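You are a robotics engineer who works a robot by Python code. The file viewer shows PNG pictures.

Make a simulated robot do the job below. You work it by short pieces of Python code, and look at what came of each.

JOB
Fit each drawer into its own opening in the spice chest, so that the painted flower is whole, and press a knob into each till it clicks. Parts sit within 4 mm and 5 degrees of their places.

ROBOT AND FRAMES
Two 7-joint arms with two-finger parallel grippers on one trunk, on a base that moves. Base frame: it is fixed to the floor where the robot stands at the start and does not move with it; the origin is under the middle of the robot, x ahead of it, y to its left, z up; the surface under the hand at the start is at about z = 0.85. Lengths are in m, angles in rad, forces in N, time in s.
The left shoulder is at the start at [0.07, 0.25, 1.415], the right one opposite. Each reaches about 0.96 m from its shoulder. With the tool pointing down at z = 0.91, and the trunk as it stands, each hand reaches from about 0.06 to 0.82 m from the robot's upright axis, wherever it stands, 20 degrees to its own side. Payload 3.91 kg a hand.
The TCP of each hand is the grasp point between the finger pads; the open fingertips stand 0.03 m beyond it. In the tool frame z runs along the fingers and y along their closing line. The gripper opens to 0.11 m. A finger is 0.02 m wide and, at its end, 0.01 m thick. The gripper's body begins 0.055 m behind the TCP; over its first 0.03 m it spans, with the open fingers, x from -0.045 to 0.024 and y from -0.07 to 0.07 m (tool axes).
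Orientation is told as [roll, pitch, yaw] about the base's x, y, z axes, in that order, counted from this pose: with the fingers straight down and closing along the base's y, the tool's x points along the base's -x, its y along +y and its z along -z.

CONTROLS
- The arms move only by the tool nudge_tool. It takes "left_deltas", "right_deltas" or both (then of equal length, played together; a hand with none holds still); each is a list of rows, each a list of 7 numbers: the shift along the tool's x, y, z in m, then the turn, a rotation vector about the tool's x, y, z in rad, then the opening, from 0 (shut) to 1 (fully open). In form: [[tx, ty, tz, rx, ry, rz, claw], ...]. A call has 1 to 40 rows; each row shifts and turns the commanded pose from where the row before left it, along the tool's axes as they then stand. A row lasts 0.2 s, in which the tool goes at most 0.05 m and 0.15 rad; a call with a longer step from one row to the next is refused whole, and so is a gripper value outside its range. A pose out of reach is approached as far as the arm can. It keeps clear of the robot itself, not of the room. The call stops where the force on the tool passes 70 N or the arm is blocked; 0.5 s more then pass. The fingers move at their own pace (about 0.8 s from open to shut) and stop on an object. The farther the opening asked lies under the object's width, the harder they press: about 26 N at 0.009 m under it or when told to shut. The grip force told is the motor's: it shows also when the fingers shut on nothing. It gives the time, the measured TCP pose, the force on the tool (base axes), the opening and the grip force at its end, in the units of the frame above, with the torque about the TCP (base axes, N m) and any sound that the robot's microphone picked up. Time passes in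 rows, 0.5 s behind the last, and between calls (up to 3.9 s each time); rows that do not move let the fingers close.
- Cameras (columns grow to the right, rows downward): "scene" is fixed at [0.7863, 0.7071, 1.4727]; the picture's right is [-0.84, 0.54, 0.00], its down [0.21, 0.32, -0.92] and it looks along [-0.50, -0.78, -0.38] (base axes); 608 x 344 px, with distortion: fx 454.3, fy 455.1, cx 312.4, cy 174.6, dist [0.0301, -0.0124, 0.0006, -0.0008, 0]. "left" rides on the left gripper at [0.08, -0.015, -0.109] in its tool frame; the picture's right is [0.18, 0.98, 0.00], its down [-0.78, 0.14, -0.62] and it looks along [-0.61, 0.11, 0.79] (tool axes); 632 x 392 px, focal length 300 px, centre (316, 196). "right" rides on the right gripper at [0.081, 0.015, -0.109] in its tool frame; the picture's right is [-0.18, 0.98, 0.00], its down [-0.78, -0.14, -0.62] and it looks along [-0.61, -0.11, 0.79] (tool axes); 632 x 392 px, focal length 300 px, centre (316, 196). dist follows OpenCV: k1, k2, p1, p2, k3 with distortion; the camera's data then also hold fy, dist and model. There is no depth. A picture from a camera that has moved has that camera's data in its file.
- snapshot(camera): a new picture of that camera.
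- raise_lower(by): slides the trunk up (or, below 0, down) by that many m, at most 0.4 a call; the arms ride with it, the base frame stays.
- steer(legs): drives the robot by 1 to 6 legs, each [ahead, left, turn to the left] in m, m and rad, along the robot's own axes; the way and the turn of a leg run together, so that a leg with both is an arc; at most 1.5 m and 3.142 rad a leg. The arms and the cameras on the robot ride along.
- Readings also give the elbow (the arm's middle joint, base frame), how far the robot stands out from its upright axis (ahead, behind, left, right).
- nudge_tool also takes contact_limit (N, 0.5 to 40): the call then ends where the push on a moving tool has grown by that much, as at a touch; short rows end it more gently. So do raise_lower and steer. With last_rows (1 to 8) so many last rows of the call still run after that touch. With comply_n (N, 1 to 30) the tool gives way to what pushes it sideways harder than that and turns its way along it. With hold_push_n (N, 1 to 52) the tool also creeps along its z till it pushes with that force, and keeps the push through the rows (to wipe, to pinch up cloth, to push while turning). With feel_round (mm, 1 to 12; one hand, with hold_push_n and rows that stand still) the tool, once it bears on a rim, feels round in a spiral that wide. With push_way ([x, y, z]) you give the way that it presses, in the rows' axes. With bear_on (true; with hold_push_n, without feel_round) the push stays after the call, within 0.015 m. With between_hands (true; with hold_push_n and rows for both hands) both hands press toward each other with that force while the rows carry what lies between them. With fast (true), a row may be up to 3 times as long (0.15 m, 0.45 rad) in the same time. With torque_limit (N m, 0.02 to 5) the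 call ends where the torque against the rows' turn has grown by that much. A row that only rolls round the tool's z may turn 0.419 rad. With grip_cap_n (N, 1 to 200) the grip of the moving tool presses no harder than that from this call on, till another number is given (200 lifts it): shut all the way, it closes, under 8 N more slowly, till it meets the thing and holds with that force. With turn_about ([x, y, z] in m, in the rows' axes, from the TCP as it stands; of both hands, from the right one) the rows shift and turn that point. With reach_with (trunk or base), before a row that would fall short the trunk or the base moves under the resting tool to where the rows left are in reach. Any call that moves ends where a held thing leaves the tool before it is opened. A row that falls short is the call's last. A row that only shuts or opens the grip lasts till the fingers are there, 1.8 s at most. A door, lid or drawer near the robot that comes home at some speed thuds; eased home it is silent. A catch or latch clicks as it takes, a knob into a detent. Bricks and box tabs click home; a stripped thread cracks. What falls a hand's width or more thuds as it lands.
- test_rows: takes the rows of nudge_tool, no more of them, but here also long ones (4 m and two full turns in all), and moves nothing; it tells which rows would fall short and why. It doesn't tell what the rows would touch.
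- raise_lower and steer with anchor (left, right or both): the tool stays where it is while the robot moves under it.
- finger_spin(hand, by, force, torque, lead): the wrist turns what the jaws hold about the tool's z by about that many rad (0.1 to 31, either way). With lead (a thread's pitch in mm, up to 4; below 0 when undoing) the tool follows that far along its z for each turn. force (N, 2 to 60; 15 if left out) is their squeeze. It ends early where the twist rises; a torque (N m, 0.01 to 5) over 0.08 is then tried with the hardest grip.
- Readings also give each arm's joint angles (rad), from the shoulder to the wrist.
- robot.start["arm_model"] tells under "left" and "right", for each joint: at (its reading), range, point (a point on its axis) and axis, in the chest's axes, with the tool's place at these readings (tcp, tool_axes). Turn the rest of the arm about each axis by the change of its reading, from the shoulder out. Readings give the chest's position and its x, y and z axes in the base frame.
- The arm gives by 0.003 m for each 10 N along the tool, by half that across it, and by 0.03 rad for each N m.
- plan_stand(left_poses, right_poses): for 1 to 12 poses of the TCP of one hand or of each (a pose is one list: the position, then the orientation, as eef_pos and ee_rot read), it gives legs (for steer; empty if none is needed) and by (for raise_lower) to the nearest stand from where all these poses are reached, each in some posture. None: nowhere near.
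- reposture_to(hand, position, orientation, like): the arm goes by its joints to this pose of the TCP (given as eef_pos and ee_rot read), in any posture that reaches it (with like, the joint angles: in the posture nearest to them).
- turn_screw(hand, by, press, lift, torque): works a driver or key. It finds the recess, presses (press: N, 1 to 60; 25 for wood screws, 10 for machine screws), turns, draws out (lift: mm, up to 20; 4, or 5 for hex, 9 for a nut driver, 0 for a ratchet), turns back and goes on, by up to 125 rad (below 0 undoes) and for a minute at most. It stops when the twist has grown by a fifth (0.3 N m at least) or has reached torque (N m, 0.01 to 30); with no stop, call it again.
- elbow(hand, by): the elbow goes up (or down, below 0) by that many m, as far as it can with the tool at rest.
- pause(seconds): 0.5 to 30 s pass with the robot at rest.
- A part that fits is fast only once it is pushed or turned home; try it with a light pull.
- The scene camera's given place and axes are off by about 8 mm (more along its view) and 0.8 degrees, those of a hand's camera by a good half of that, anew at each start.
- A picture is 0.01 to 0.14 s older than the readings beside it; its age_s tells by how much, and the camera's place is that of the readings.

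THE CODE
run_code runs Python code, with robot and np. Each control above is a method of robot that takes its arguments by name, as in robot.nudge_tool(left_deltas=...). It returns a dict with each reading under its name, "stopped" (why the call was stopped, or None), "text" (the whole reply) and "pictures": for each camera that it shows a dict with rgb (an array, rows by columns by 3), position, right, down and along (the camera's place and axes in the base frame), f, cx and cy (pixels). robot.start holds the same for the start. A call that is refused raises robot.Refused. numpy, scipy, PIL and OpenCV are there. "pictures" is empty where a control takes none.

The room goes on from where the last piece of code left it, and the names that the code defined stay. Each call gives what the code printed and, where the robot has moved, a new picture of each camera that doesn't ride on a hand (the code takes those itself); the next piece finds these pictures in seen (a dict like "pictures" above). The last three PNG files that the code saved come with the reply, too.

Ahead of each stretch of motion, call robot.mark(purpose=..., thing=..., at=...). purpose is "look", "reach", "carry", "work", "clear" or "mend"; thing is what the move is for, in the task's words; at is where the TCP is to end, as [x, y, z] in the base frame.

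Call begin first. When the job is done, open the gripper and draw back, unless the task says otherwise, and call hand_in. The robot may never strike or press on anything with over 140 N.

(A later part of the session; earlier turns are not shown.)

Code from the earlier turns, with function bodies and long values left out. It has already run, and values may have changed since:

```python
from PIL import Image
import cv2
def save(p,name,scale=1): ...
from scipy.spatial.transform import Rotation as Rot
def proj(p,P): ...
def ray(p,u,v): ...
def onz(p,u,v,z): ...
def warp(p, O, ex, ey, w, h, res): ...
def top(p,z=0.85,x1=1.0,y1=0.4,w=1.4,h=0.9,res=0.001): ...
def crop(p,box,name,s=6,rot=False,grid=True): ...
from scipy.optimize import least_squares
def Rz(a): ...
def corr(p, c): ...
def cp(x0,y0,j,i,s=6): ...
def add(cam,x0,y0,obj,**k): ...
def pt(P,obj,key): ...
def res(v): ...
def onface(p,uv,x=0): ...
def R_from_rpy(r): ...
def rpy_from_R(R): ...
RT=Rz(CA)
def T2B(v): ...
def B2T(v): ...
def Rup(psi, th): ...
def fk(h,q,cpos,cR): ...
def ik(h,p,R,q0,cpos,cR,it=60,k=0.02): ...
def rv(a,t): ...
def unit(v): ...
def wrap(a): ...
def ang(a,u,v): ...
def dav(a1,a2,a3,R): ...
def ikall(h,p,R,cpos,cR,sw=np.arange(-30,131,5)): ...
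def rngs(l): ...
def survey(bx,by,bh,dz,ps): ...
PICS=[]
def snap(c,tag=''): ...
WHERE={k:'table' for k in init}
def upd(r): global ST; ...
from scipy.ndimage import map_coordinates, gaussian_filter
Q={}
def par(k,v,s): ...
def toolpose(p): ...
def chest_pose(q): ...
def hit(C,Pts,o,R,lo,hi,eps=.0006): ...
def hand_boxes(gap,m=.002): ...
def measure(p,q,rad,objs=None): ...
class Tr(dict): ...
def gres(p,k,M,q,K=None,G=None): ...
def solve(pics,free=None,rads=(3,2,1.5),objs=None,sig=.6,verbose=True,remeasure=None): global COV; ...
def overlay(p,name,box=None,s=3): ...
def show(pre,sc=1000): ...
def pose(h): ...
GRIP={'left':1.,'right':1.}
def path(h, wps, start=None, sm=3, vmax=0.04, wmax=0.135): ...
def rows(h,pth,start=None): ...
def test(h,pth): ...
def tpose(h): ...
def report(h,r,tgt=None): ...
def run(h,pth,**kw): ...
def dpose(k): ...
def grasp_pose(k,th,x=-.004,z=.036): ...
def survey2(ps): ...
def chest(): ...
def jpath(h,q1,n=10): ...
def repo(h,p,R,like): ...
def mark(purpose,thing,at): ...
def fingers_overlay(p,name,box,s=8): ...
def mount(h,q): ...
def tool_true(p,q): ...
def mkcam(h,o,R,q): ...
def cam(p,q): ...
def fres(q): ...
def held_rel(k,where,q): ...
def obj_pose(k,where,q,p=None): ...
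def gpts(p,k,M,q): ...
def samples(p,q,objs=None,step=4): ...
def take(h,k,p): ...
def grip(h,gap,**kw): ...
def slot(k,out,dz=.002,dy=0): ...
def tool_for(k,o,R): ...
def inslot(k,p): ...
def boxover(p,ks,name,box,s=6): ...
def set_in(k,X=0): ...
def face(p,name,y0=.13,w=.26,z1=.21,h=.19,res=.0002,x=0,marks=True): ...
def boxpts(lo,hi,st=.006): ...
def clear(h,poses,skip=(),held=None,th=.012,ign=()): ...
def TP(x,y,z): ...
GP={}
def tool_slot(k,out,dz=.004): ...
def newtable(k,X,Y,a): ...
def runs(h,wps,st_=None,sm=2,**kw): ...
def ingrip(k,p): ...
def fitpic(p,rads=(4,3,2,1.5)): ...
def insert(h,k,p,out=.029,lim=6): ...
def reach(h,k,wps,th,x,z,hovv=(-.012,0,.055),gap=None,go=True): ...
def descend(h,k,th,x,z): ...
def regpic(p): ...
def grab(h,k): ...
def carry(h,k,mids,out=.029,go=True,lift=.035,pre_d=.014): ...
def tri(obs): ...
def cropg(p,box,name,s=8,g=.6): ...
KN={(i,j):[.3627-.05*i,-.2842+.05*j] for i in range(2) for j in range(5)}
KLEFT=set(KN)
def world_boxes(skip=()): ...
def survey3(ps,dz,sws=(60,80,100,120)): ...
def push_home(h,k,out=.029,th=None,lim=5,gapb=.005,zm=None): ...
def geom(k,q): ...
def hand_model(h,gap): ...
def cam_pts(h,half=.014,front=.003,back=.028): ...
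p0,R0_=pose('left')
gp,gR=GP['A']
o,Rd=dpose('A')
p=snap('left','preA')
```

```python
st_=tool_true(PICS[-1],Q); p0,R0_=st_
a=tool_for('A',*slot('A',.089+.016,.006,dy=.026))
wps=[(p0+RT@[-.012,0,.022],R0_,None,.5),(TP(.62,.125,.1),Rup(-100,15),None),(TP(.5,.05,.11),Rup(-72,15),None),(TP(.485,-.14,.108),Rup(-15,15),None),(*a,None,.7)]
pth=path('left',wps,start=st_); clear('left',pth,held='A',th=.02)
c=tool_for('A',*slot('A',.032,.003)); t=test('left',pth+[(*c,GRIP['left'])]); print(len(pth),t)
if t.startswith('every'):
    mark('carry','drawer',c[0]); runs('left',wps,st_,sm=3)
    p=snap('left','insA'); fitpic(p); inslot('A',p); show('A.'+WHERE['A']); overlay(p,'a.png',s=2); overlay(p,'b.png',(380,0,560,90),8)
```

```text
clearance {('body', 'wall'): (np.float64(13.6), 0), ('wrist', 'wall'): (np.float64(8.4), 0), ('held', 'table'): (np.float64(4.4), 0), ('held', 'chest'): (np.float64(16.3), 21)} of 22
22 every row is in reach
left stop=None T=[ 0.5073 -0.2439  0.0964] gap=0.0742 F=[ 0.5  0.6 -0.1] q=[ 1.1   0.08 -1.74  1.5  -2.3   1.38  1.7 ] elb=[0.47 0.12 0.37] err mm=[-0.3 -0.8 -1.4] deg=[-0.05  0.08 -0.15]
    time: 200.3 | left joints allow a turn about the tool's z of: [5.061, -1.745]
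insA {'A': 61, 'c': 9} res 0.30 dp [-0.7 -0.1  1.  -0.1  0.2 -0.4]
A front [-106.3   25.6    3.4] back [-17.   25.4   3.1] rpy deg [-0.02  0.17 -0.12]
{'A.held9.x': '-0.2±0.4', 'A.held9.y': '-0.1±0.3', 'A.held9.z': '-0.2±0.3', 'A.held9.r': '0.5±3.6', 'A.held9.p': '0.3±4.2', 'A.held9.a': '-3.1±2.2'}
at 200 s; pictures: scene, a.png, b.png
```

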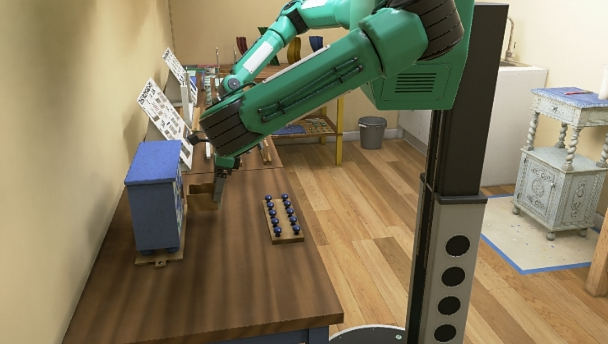

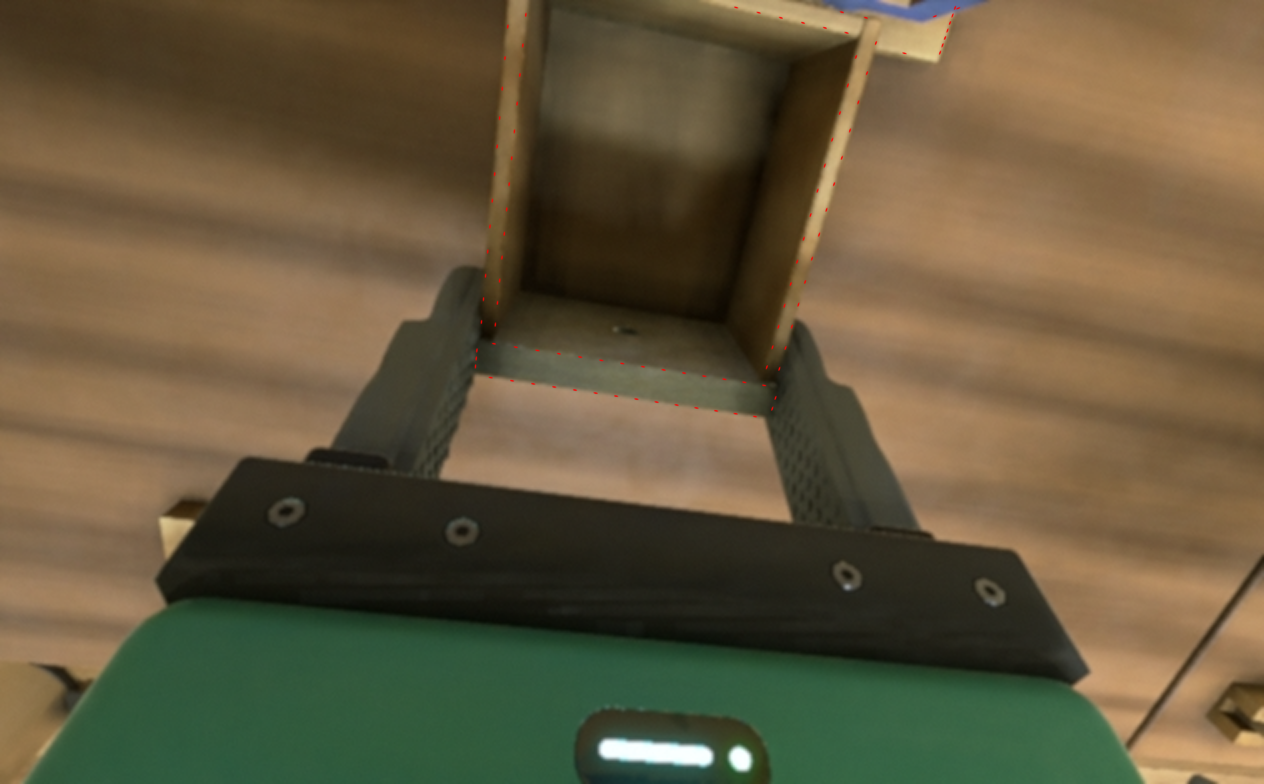

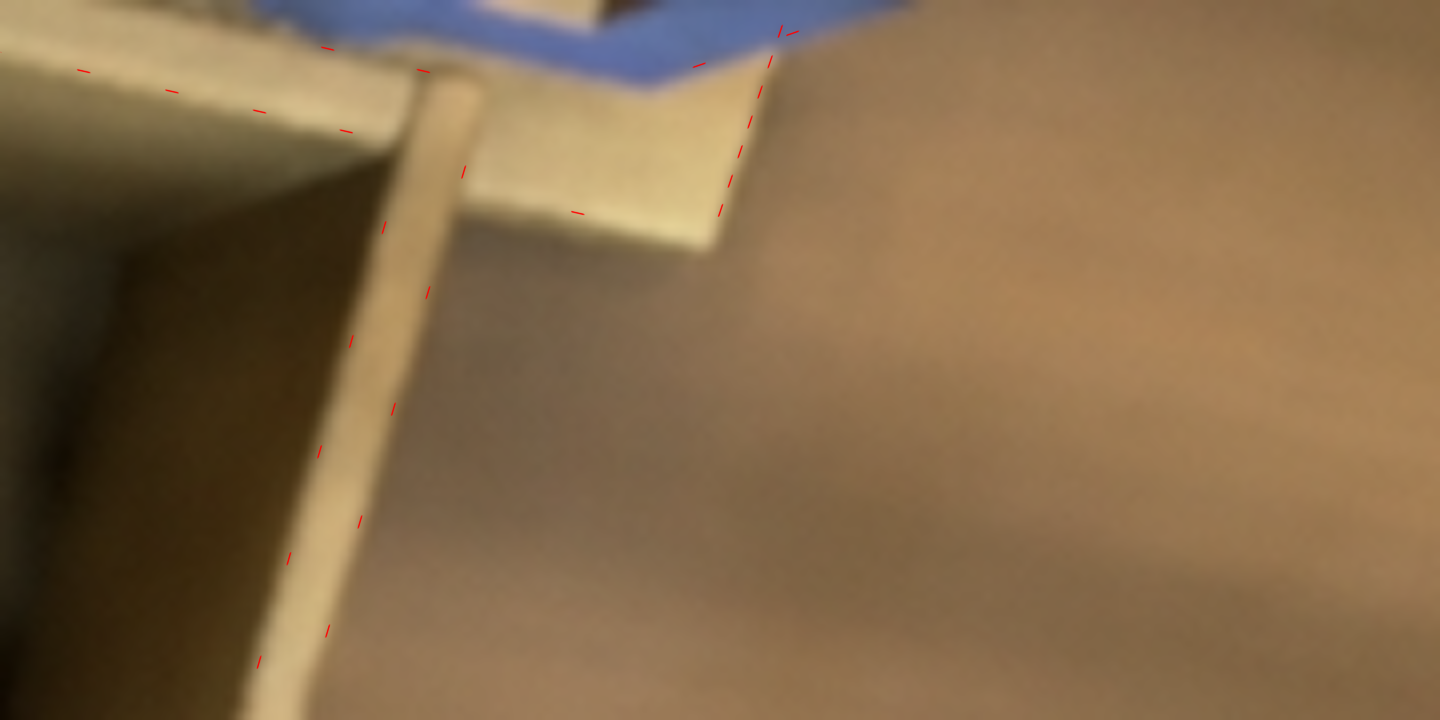

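```python
p=PICS[-1]; st_=tool_true(p,Q); k='A'; h='left'
a=tool_for(k,*slot(k,.089+.011,.0037)); b=tool_for(k,*slot(k,.075,.0037)); c=tool_for(k,*slot(k,.032,.003))
mark('carry','drawer',c[0])
r=runs(h,[(*a,None,.12),(*b,None,.12),(*c,None,.12)],st_,sm=1,contact_limit=6)
if not r['stopped']:
    r=push_home('left','A',out=.033,zm=.036,th=34,gapb=.007)
```

```text
left stop=None T=[ 0.5798 -0.2682  0.0969] gap=0.0742 F=[-1.1 -4.7 -0.8] q=[ 1.12  0.   -1.69  1.24 -2.24  1.3   1.52] elb=[0.47 0.09 0.38] err mm=[-0.9  0.8  1.9] deg=[ 0.03 -0.09 -0.2 ]
    time: 204.8 | left joints allow a turn about the tool's z of: [4.712, -1.92]
clearance {('cam', 'chest'): (np.float64(5.1), 0), ('stalk', 'chest'): (np.float64(15.0), 0), ('neck', 'chest'): (np.float64(14.2), 0), ('finger', 'chest'): (np.float64(0.3), 6)} of 7
left stop=None T=[ 0.5429 -0.2686  0.0873] gap=0.0463 F=[ 0.3 -0.2  0.3] q=[ 1.09 -0.01 -1.84  1.4  -2.62  1.38  1.86] elb=[0.46 0.08 0.37] err mm=[-0.1  0.5  0.4] deg=[-0.14  0.19  0.45]
    time: 207.8 | left joints allow a turn about the tool's z of: [5.236, -1.396]
left stop=stopped in row 11 (left hand): the force on the tool changed by as much as was asked; the commanded pose now lies on the row's line, as far along as the tool got T=[ 0.5814 -0.2701  0.087 ] gap=0.0463 F=[-1.8 -0.6 -0.5] q=[ 1.11 -0.01 -1.82  1.31 -2.6   1.31  1.78] elb=[0.46 0.08 0.38] err mm=[-5.6 -1.5 -0.3] deg=[-0.    0.   -0.11]
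    time: 210.6 | left joints allow a turn about the tool's z of: [5.236, -1.396] | stopped in row 11 (left hand): the force on the tool changed by as much as was asked; the commanded pose now lies on the row's line, as far along as the tool got
tip beyond face mm -1.5892213999635638
at 211 s; pictures: scene
```

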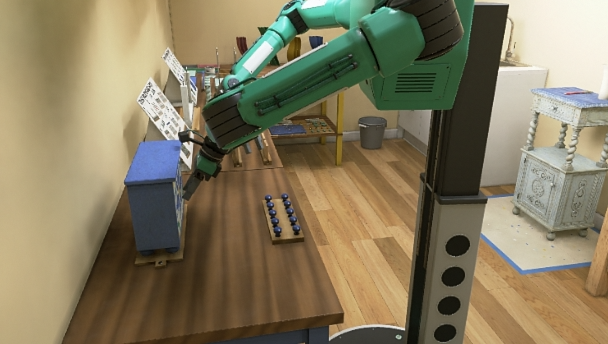

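```python
p0,R0_=pose('left'); park=(TP(.43,.16,.2),Rup(-55,25))
pth=path('left',[(p0+RT@[-.05,0,.005],R0_,None,.6),(TP(.48,-.1,.16),Rup(-25,26),None),(*park,None)])
clear('left',pth,th=.015); t=test('left',pth); print(t)
if t.startswith('every'):
    mark('clear','drawer',park[0]); run('left',pth)
    p=snap('left','park'); regpic(p); overlay(p,'a.png',s=2)
byt={p['tag']+p['cam'][0]:p for p in PICS}
def circ(c,ax,r,n=48):
    ax=unit(ax); u=unit(np.cross(ax,[.3,.5,.1])); v=np.cross(ax,u); a=np.linspace(0,2*np.pi,n,endpoint=False)
    return c+r*(np.cos(a)[:,None]*u+np.sin(a)[:,None]*v)
PROF=[(.0208,.0052),(.0165,.0087),(.0095,.0087),(0,.0052)]
def knobover(p,knobs,name,box,s=8,g=.6,extra=()):
    K=cam(p,Q); x0,y0,x1,y1=box
    im=cv2.resize(p['rgb'].astype(np.uint8)[y0:y1,x0:x1],None,fx=s,fy=s,interpolation=cv2.INTER_CUBIC)
    im=np.clip(255*(im/255.)**g,0,255).astype(np.uint8)
    for C,col in [(circ(c+ax*z,ax,r),(255,0,0)) for c,ax in knobs for z,r in PROF]+[(e,(0,255,0)) for e in extra]:
        for u in (proj(K,C)-[x0,y0]+.5)*s-.5:
            if np.isfinite(u).all() and abs(u).max()<5000: cv2.circle(im,tuple(np.round(u).astype(int)),1,col,-1)
    Image.fromarray(im).save(name)
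kn=[(TP(*KN[n],.0125),np.array([0,0,1.])) for n in KN]
knobover(byt['preIr'],kn,'b.png',(40,20,200,190),7)
knobover(byt['preDr'],kn,'c.png',(0,80,180,290),6)
```

```text
clearance {('cam', 'chest'): (np.float64(14.5), 0), ('finger', 'chest'): (np.float64(6.5), 0)} of 17
every row is in reach
left stop=None T=[0.4333 0.1616 0.1929] gap=0.0463 F=[ 0.7  0.1 -0.2] q=[ 1.46  1.4  -2.13  2.34 -2.26  0.7   0.36] elb=[0.25 0.53 0.53] err mm=[3.3 1.6 0.4] deg=[-0.02 -0.14  0.03]
    time: 214.4 | left joints allow a turn about the tool's z of: [3.491, -2.618]
at 214 s; pictures: scene, a.png, b.png, c.png
```

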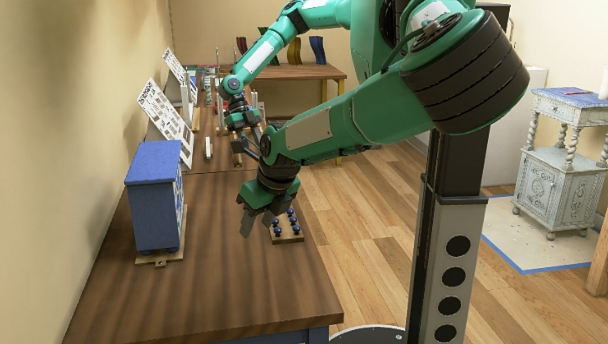

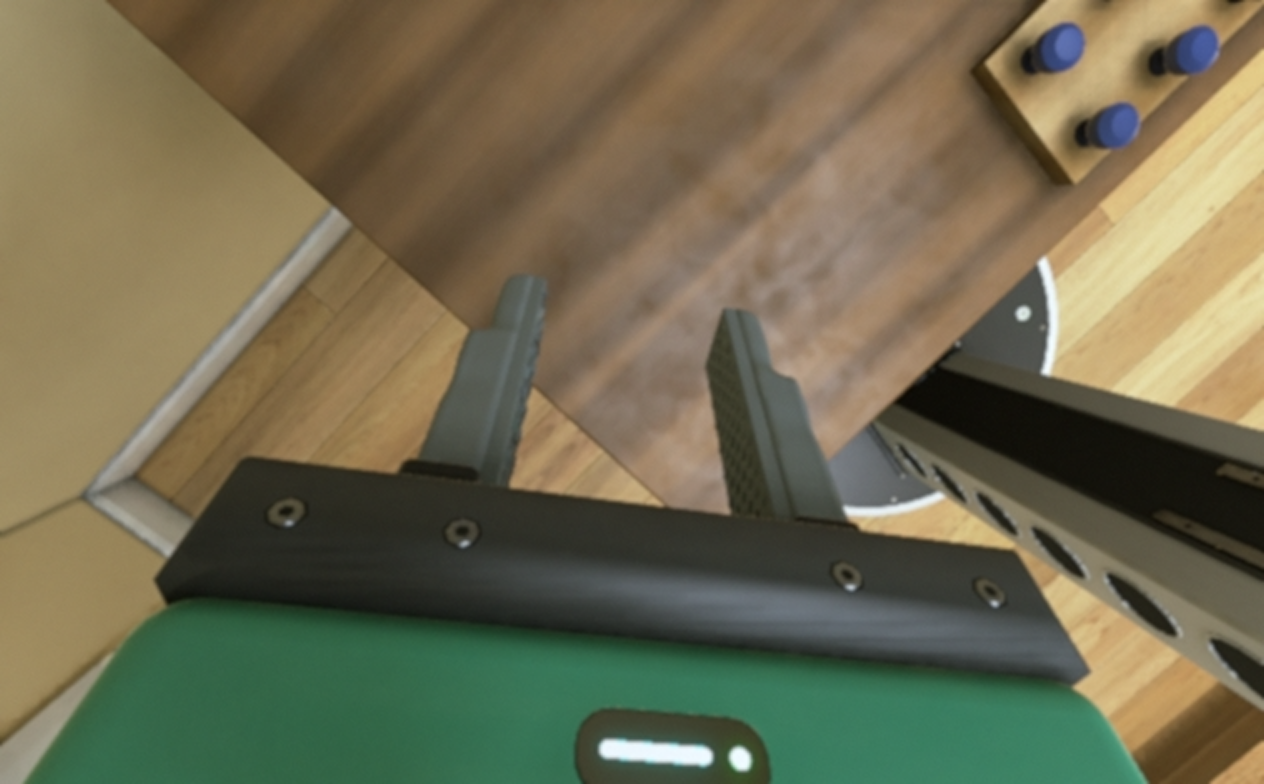

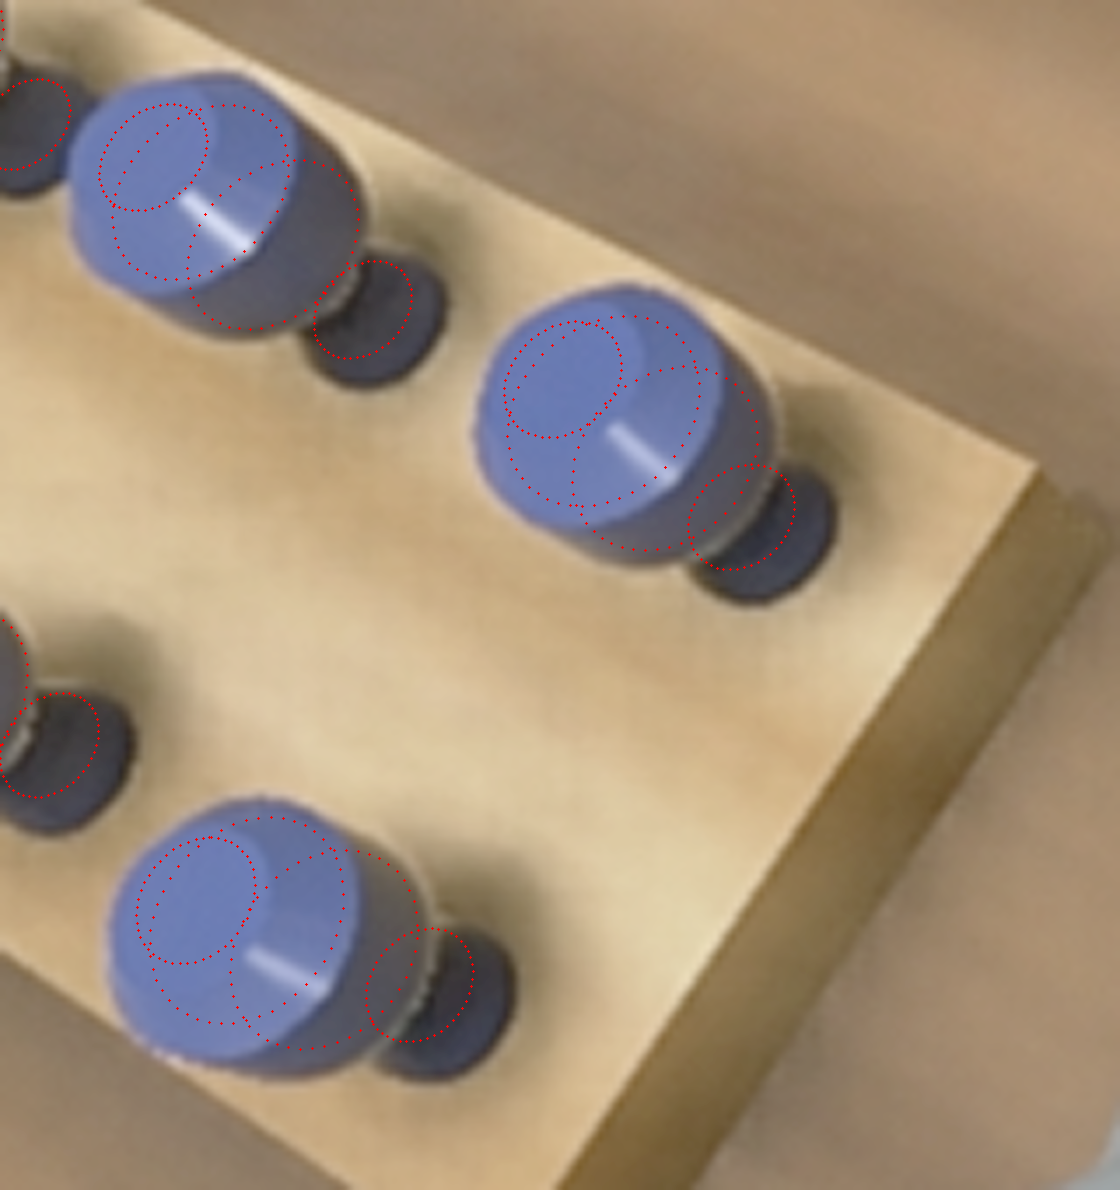

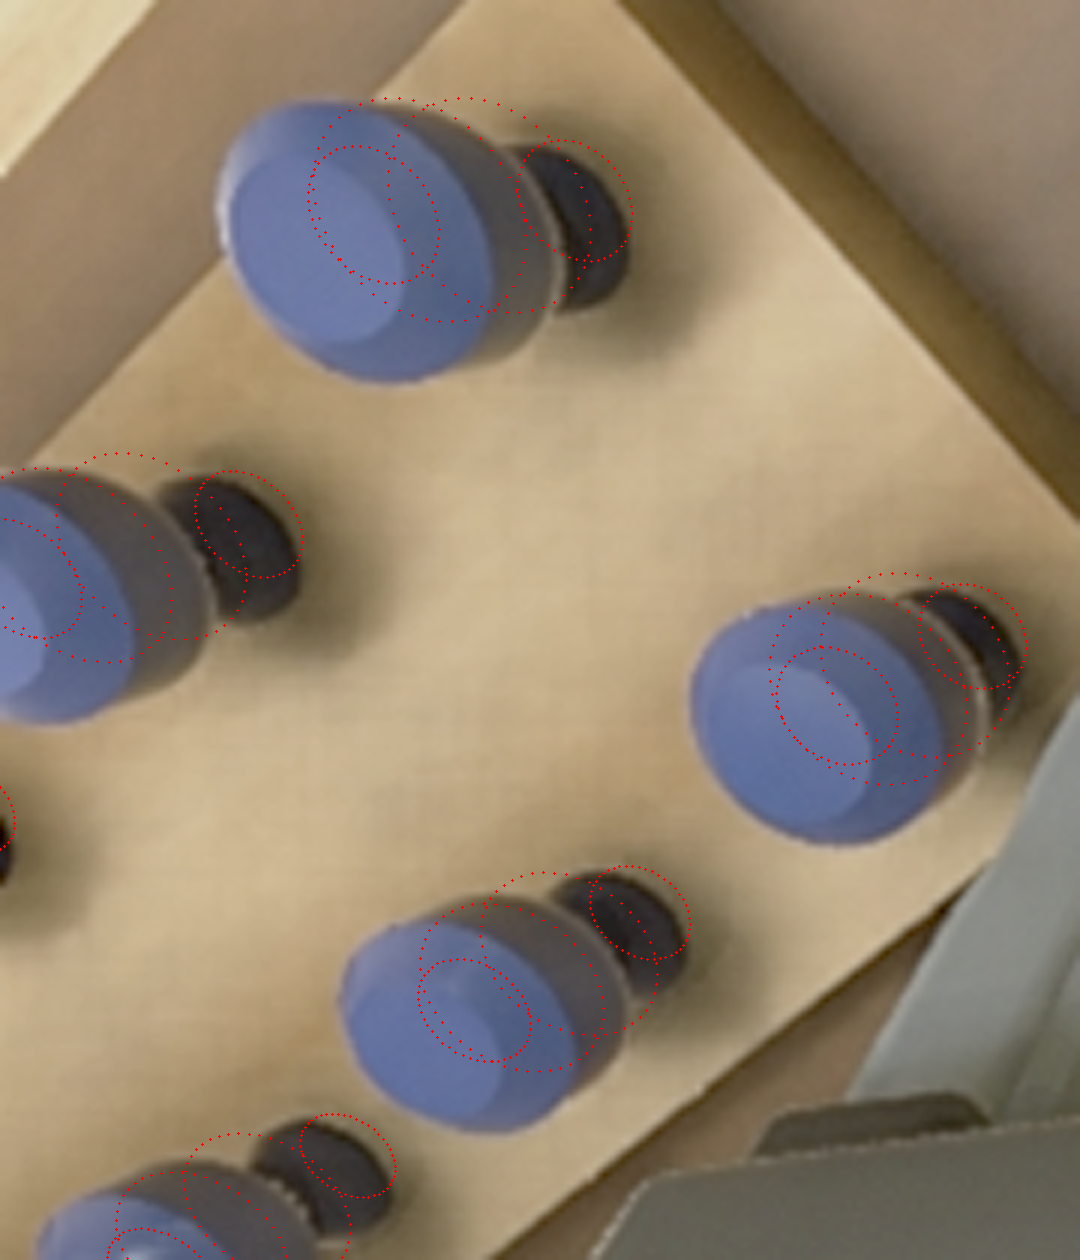

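```python
KP=dict(z1=.0255,r1=.0065,z2=.0205,r2=.0105,z3=.012,r3=.0095,z4=.003,r4=.006,r5=.0064,x0=.3627,y0=-.2852,a=0.,s=.05,zb=.0125)
def kpos(n,kp): return TP(*(np.array([kp['x0'],kp['y0']])+Rz(kp['a'])[:2,:2]@[-kp['s']*n[0],kp['s']*n[1]]),kp['zb'])
def kcircles(c,ax,kp,n=72):
    return [circ(c+ax*z,ax,r,n) for z,r in [(kp['z1'],kp['r1']),(kp['z2'],kp['r2']),(kp['z3'],kp['r3']),(kp['z4'],kp['r4']),(0,kp['r5'])]]
def edge_search(ch,u,n,rad,thr=6):
    ds=np.arange(-rad-1,rad+1.01,.25); tg=np.stack([-n[:,1],n[:,0]],1)
    X=u[:,None,None,:]+ds[None,:,None,None]*n[:,None,None,:]+np.array([-.7,0,.7])[None,None,:,None]*tg[:,None,None,:]
    v=map_coordinates(ch,[X[...,1],X[...,0]],order=1,mode='nearest').mean(2); g=gaussian_filter(v[:,4:]-v[:,:-4],(0,1)); d=ds[2:-2]
    out=np.full(len(u),np.nan)
    for i,gi in enumerate(g):
        pk=[j for j in range(1,len(gi)-1) if gi[j]>=gi[j-1] and gi[j]>gi[j+1] and gi[j]>thr]
        if pk:
            j=max(pk,key=lambda j:gi[j]*np.exp(-.5*(d[j]/rad)**2)); out[i]=d[j]+.125*(gi[j-1]-gi[j+1])/(gi[j-1]-2*gi[j]+gi[j+1])
    return out
ANG=np.linspace(0,2*np.pi,40,endpoint=False); DIRS=np.stack([np.cos(ANG),np.sin(ANG)],1)
def support(K,Cs):
    X=np.concatenate(Cs); uv=proj(K,X); s=uv@DIRS.T; j=s.argmax(0); return s.max(0),uv[j],X[j]
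def inhull(uv,pts,m):
    hull=cv2.convexHull(uv.astype(np.float32)); return np.array([cv2.pointPolygonTest(hull,(float(a),float(b)),True)>-m for a,b in pts])
def bluech(p):
    if 'kb' not in p:
        f=p['rgb'].astype(np.float32); p['kb']=gaussian_filter(f[...,2]-f[...,0],.5)
    return p['kb']
def kmeasure(p,K,knobs,kp,rad):
    out=[]; o,R=tool_true(p,Q); Cs={n:kcircles(c,ax,kp) for n,(c,ax) in knobs.items()}
    uvs={n:proj(K,np.concatenate(C)) for n,C in Cs.items()}
    ok_=[n for n in Cs if np.isfinite(uvs[n]).all() and -30<uvs[n][:,0].mean()<660 and -30<uvs[n][:,1].mean()<420]
    for n in ok_:
        for part,sl in ((0,slice(0,3)),(1,slice(3,5))):
            hs,u,X=support(K,Cs[n][sl]); ok=(u[:,0]>4)&(u[:,0]<627)&(u[:,1]>4)&(u[:,1]<387)
            ok&=~inhull(proj(K,np.concatenate(Cs[n][3:] if part==0 else Cs[n][:3])),u,2.5)
            for m in ok_:
                if m!=n: ok&=~inhull(uvs[m],u,3)
            for lo,hi in hand_boxes(p['state'][p['cam']+'_finger_gap']+.002,.002): ok&=~hit(K['position'],X,o,R,lo,hi)
            d=edge_search(bluech(p),u,-DIRS,rad); ok&=np.isfinite(d)
            if ok.sum()>4: out.append((n,sl,ok,(u*DIRS).sum(1)-d))
    return out
kpics=[p for p in PICS if p['tag'] in('hiI','preI','hovG','preG','hovJ','hovD','preD','insF') or (p['tag']=='park' and p['cam']=='right')]
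up=np.array([0,0,1.]); names=[k for k in KP if k!='zb']; Ks=[cam(p,Q) for p in kpics]
for rad in (6,4,3,2):
    Ms=[kmeasure(p,K,{n:(kpos(n,KP),up) for n in KN},KP,rad) for p,K in zip(kpics,Ks)]
    def f(v):
        kp=dict(KP); kp.update(zip(names,v)); Cs={n:kcircles(kpos(n,kp),up,kp) for n in KN}
        return np.concatenate([(support(K,Cs[n][sl])[0]-hm)[ok] for K,M in zip(Ks,Ms) for n,sl,ok,hm in M]+[[(kp['z4']-.003)/.001]])
    s_=least_squares(f,[KP[k] for k in names],loss='soft_l1',f_scale=.5,x_scale=.001,diff_step=None,max_nfev=12); KP.update(zip(names,s_.x))
    print(rad,len(s_.fun),np.median(np.abs(s_.fun))*1.48)
print({k:round(v*1000,2) for k,v in KP.items()})
PROF=[(KP['z1'],KP['r1']),(KP['z2'],KP['r2']),(KP['z3'],KP['r3']),(KP['z4'],KP['r4']),(0,KP['r5'])]
kn=[(kpos(n,KP),up) for n in KN]
knobover(byt['preIr'],kn,'b.png',(40,20,200,190),7)
knobover(byt['preDr'],kn,'c.png',(0,80,180,290),6)
knobover(byt['parkr'],kn,'a.png',(240,115,330,195),10)
```

```text
6 1961 0.5027363993061817
4 1980 0.4704745983375034
3 2007 0.46771938239613403
2 1981 0.46317037944278583
{'z1': np.float64(24.03), 'r1': np.float64(6.32), 'z2': np.float64(20.01), 'r2': np.float64(10.74), 'z3': np.float64(12.3), 'r3': np.float64(9.78), 'z4': np.float64(3.45), 'r4': np.float64(6.17), 'r5': np.float64(6.87), 'x0': np.float64(362.44), 'y0': np.float64(-287.73), 'a': np.float64(-1.38), 's': np.float64(49.92), 'zb': 12.5}
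at 214 s; pictures: b.png, c.png, a.png
```

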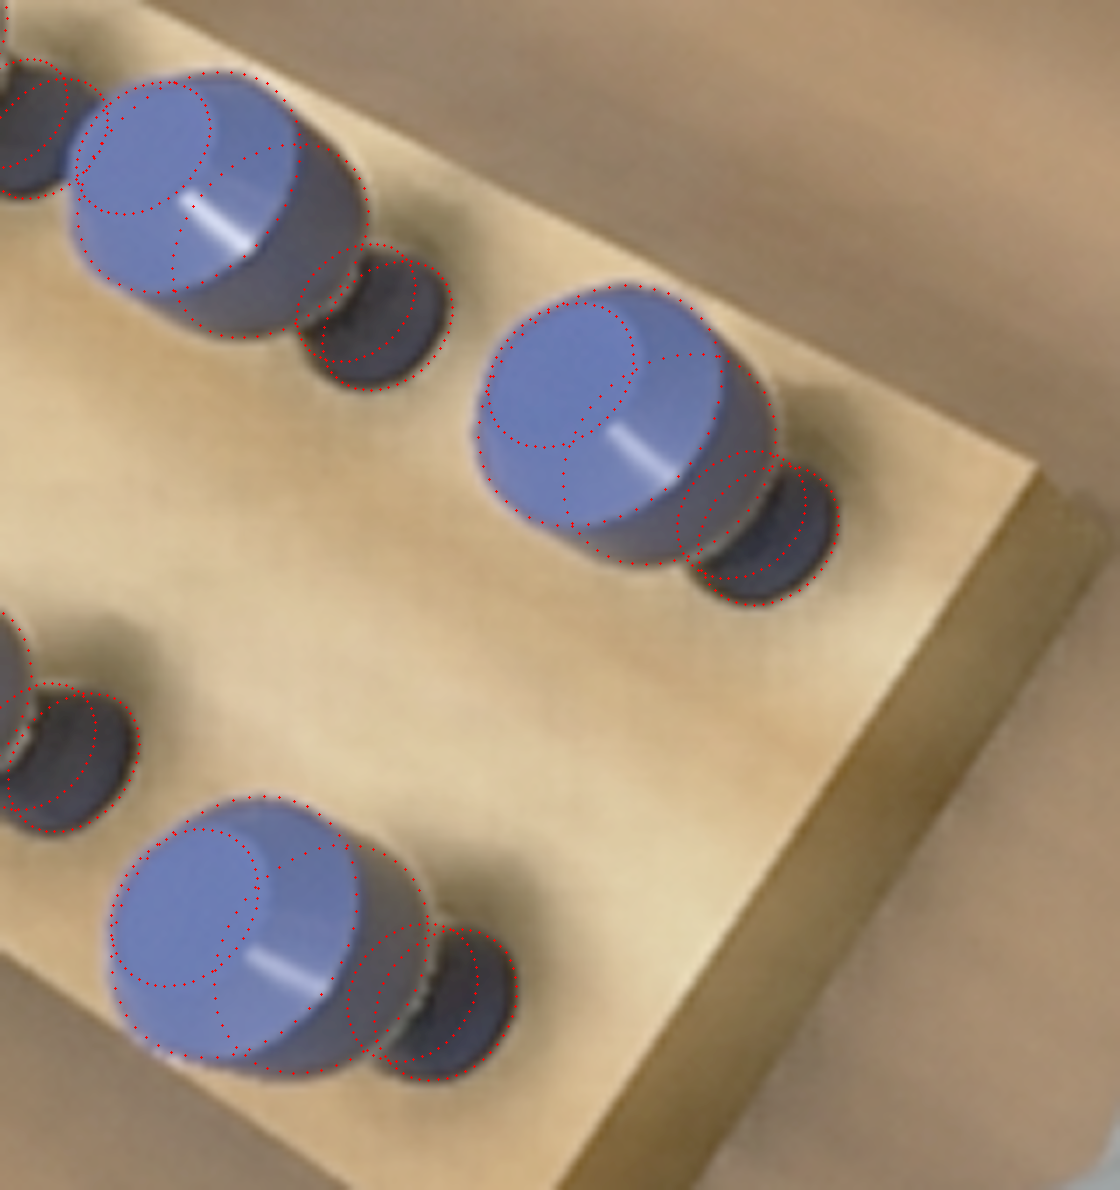

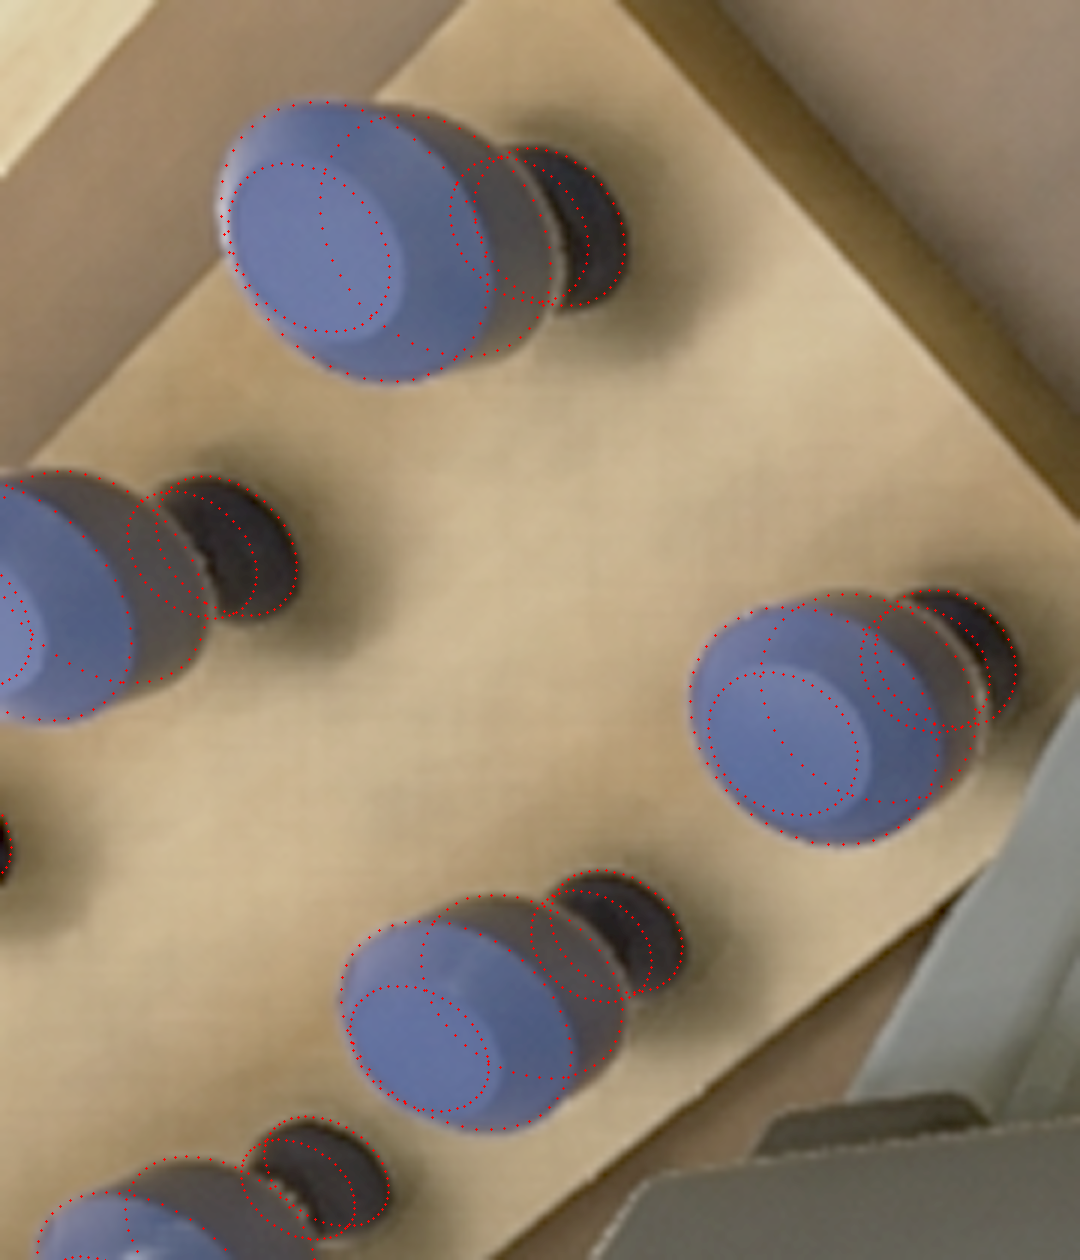

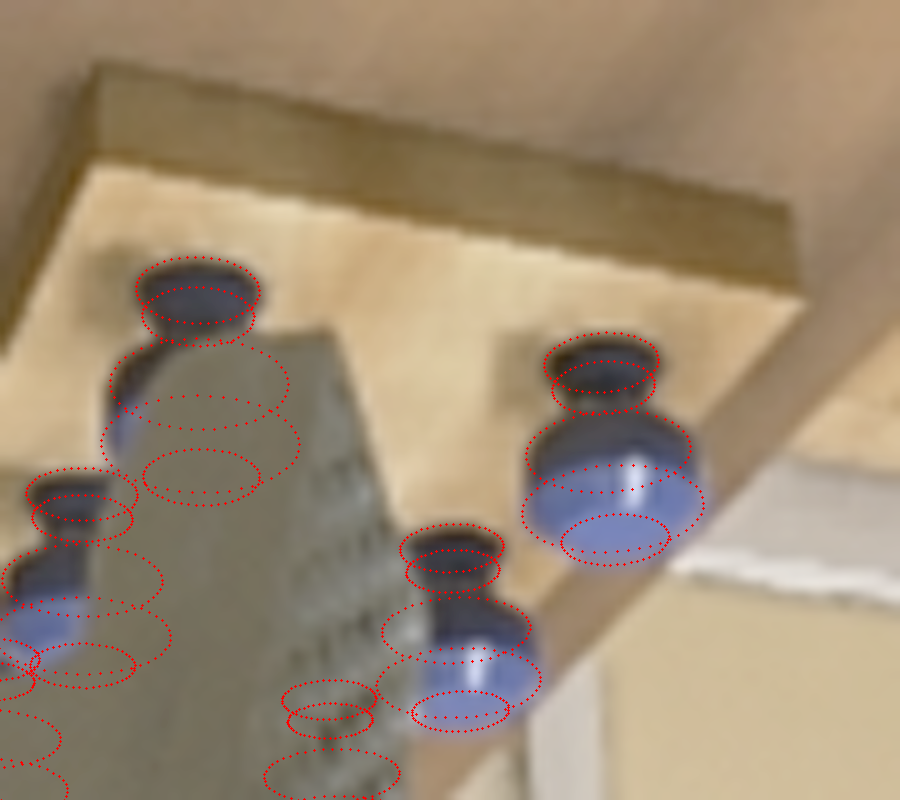

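```python
for n in KN: KN[n]=list(B2T(kpos(n,KP))[:2])
KA=-50; KT=-35; KG=np.array([0,0,.022]); KH=.018
def kgrasp(c):
    R=Rup(KA,KT); return c+up*KH-R@KG,R
def kfit_board(p,n,rads=(5,3,2)):
    # shift of the board's knobs as seen in this picture
    regpic(p); K=cam(p,Q); v=np.zeros(3)
    for rad in rads:
        M=kmeasure(p,K,{m:(kpos(m,KP)+v,up) for m in KLEFT},KP,rad)
        def f(v): return np.concatenate([(support(K,kcircles(kpos(m,KP)+v,up,KP)[sl])[0]-hm)[ok]*(1 if m==n else .6) for m,sl,ok,hm in M]+[v/.004])
        s_=least_squares(f,v,loss='soft_l1',f_scale=.5,x_scale=.001); v=s_.x
    nn=sum(ok.sum() for m,sl,ok,hm in M if m==n)
    print('knob',n,'shift mm',(RT.T@v*1000).round(1),'pts',len(s_.fun),nn,'res %.2f'%(np.median(np.abs(s_.fun))*1.48))
    return kpos(n,KP)+v,nn
n=(0,0); gp,gR=kgrasp(kpos(n,KP)); hov=gp-gR[:,2]*.025+up*.012
pth=path('right',[(hov-gR[:,2]*.03+up*.01,gR,.038),(hov,gR,None,.5)])
clear('right',pth,th=.012); clear('right',[(gp,gR,.038/.11)],skip=[n],th=.02); t=test('right',pth+[(gp,gR,.3)]); print(t)
if t.startswith('every'):
    mark('reach','knob',gp); run('right',pth)
    p=snap('right','hovK'); c,nn=kfit_board(p,n); v=c-kpos(n,KP)
    knobover(p,[(kpos(m,KP)+v,up) for m in KLEFT],'a.png',(150,60,480,280),4)
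```

```text
clearance {} of 9
clearance {('finger', 'table'): (np.float64(18.4), 0), ('finger', 'board'): (np.float64(5.7), 0), ('finger', 'knob10'): (np.float64(9.2), 0), ('finger', 'knob01'): (np.float64(12.5), 0)} of 1
every row is in reach
right stop=None T=[ 0.3802 -0.3072  0.0732] gap=0.0381 F=[ 0.7 -0.2  0.4] q=[ 1.23  0.77 -2.03  1.76  1.89 -0.89 -1.69] elb=[ 0.28 -0.64  0.45] err mm=[ 0.5  1.2 -0.3] deg=[-0.07  0.   -0.06]
    time: 216.7 | right joints allow a turn about the tool's z of: [4.887, -1.222]
knob (0, 0) shift mm [-0.8  0.8  1.1] pts 343 63 res 0.22
at 217 s; pictures: scene, a.png
```

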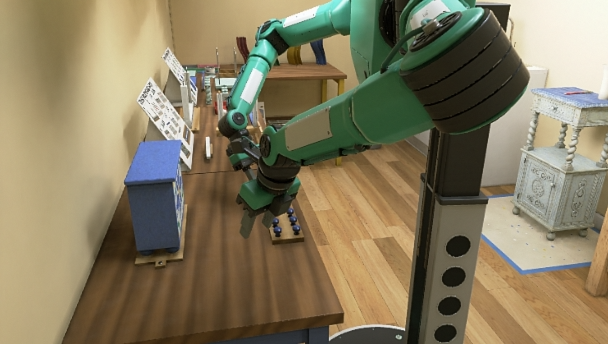

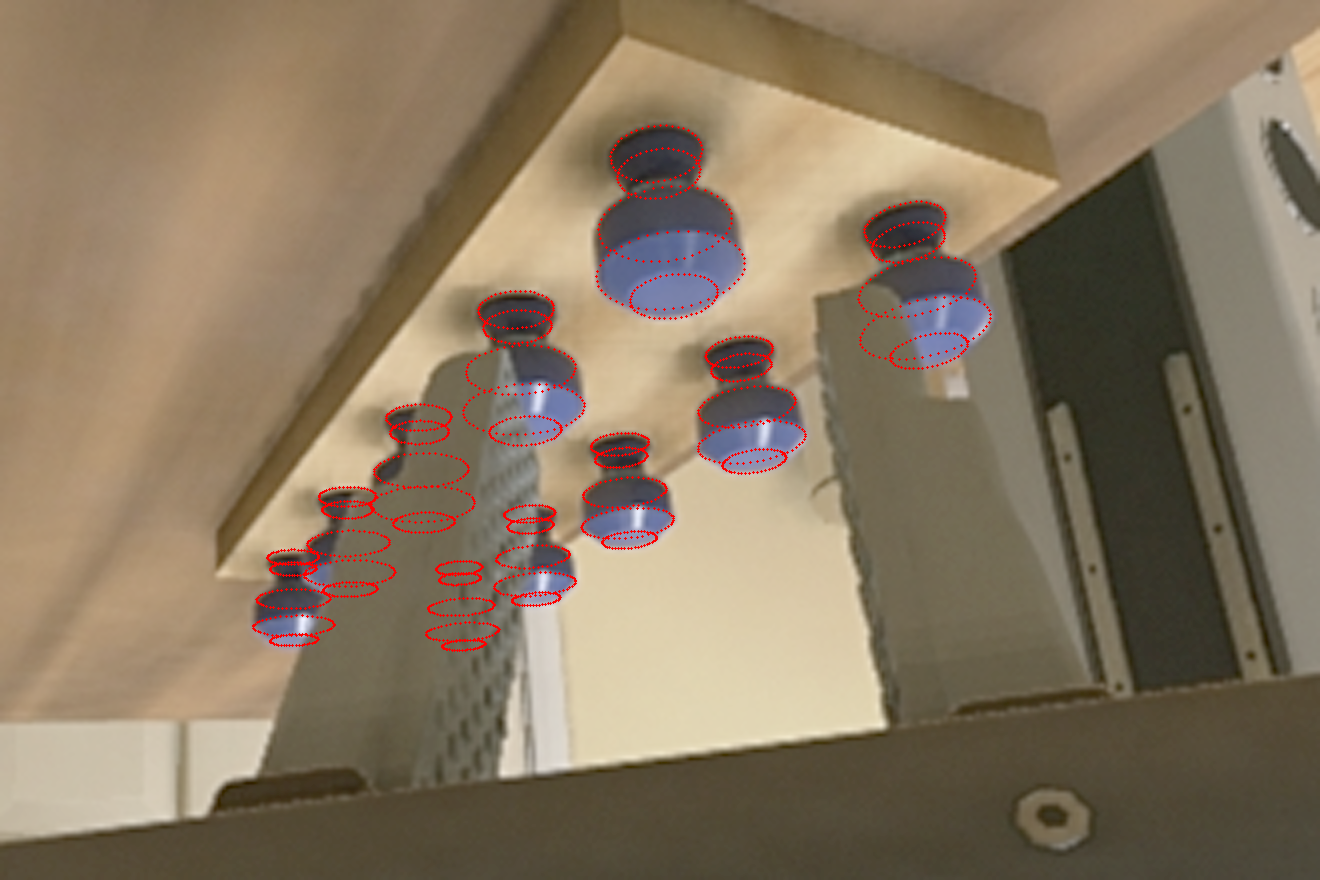

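```python
gp,gR=kgrasp(c)
mark('reach','knob',gp)
runs('right',[(gp+up*.006-gR[:,2]*.004,gR,None,.4),(gp,gR,None,.3)],tool_true(p,Q))
p1=snap('right','preK'); c1,nn=kfit_board(p1,n); tp,tR=tool_true(p1,Q); print('grip point in tool',tR.T@(c1+up*KH-tp))
grip('right',.0105)
p2=snap('right','heldK'); regpic(p2)
tp2,tR2=tool_true(p2,Q); cb=tR.T@(c1-tp); axb=tR.T@up
knobover(p1,[(c1,up)],'a.png',(270,95,380,205),8)
knobover(p2,[(tp2+tR2@cb,tR2@axb)],'b.png',(270,95,380,205),8)
```

```text
right stop=None T=[ 0.3693 -0.299   0.0417] gap=0.0381 F=[ 0.1 -0.6 -0.7] q=[ 1.16  0.74 -2.03  1.72  1.86 -0.84 -1.69] elb=[ 0.28 -0.63  0.43] err mm=[-0.5 -2.4 -0.4] deg=[-0.07  0.   -0.12]
    time: 218.6 | right joints allow a turn about the tool's z of: [5.061, -1.222]
knob (0, 0) shift mm [-0.4  0.4  0.7] pts 274 70 res 0.29
grip point in tool [-0.0007 -0.0015  0.0225]
right stop=None T=[ 0.3693 -0.2989  0.0415] gap=0.0204 F=[-1.  -0.9 -1.5] q=[ 1.16  0.74 -2.03  1.72  1.86 -0.84 -1.69] elb=[ 0.28 -0.63  0.43]
    time: 219.6 | right joints allow a turn about the tool's z of: [5.061, -1.222]
    grip force 26.8
at 220 s; pictures: scene, a.png, b.png
```

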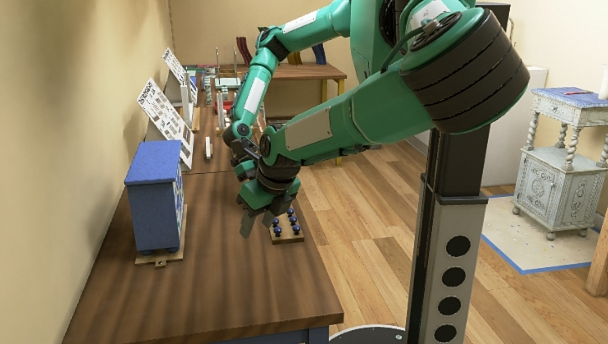

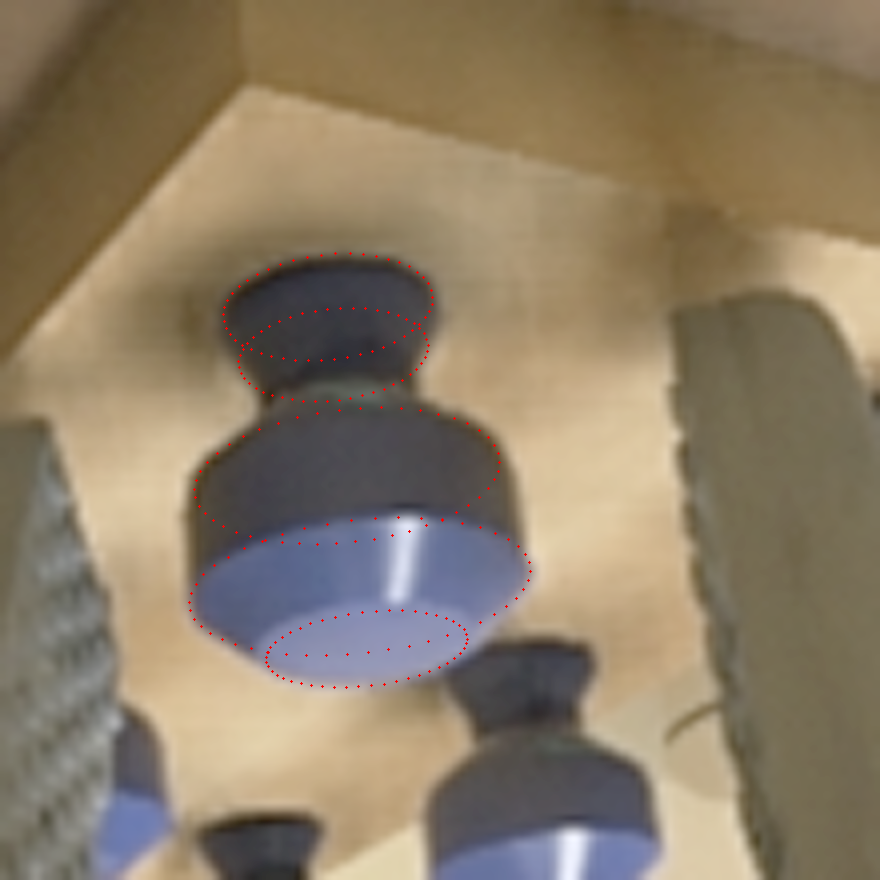

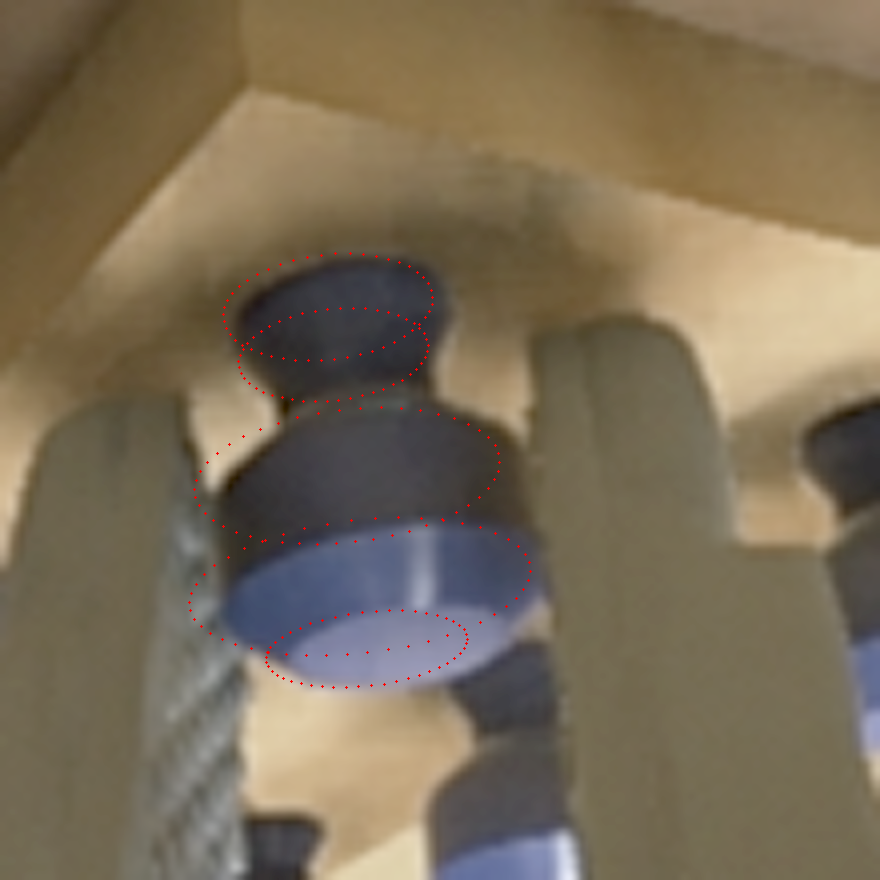

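```python
KLEFT.discard(n)
p0,R0_=pose('right')
mark('carry','knob',slot('J',.03,.028)[0])
runs('right',[(p0+up*.012,R0_,None,.25),(p0+up*.035,R0_,None,.5)])
p3=snap('right','liftK'); regpic(p3); tp3,tR3=tool_true(p3,Q)
knobover(p3,[],'a.png',(260,80,390,205),8)
save(p3,'b.png',2)
```

```text
right stop=None T=[ 0.3689 -0.2987  0.0771] gap=0.0204 F=[-0.8  0.1 -0.7] q=[ 1.23  0.77 -2.04  1.8   1.86 -0.87 -1.64] elb=[ 0.29 -0.64  0.45] err mm=[-0.4  0.2  0.6] deg=[ 0.06 -0.07 -0.07]
    time: 220.9 | right joints allow a turn about the tool's z of: [4.887, -1.396]
at 221 s; pictures: scene, a.png, b.png
```

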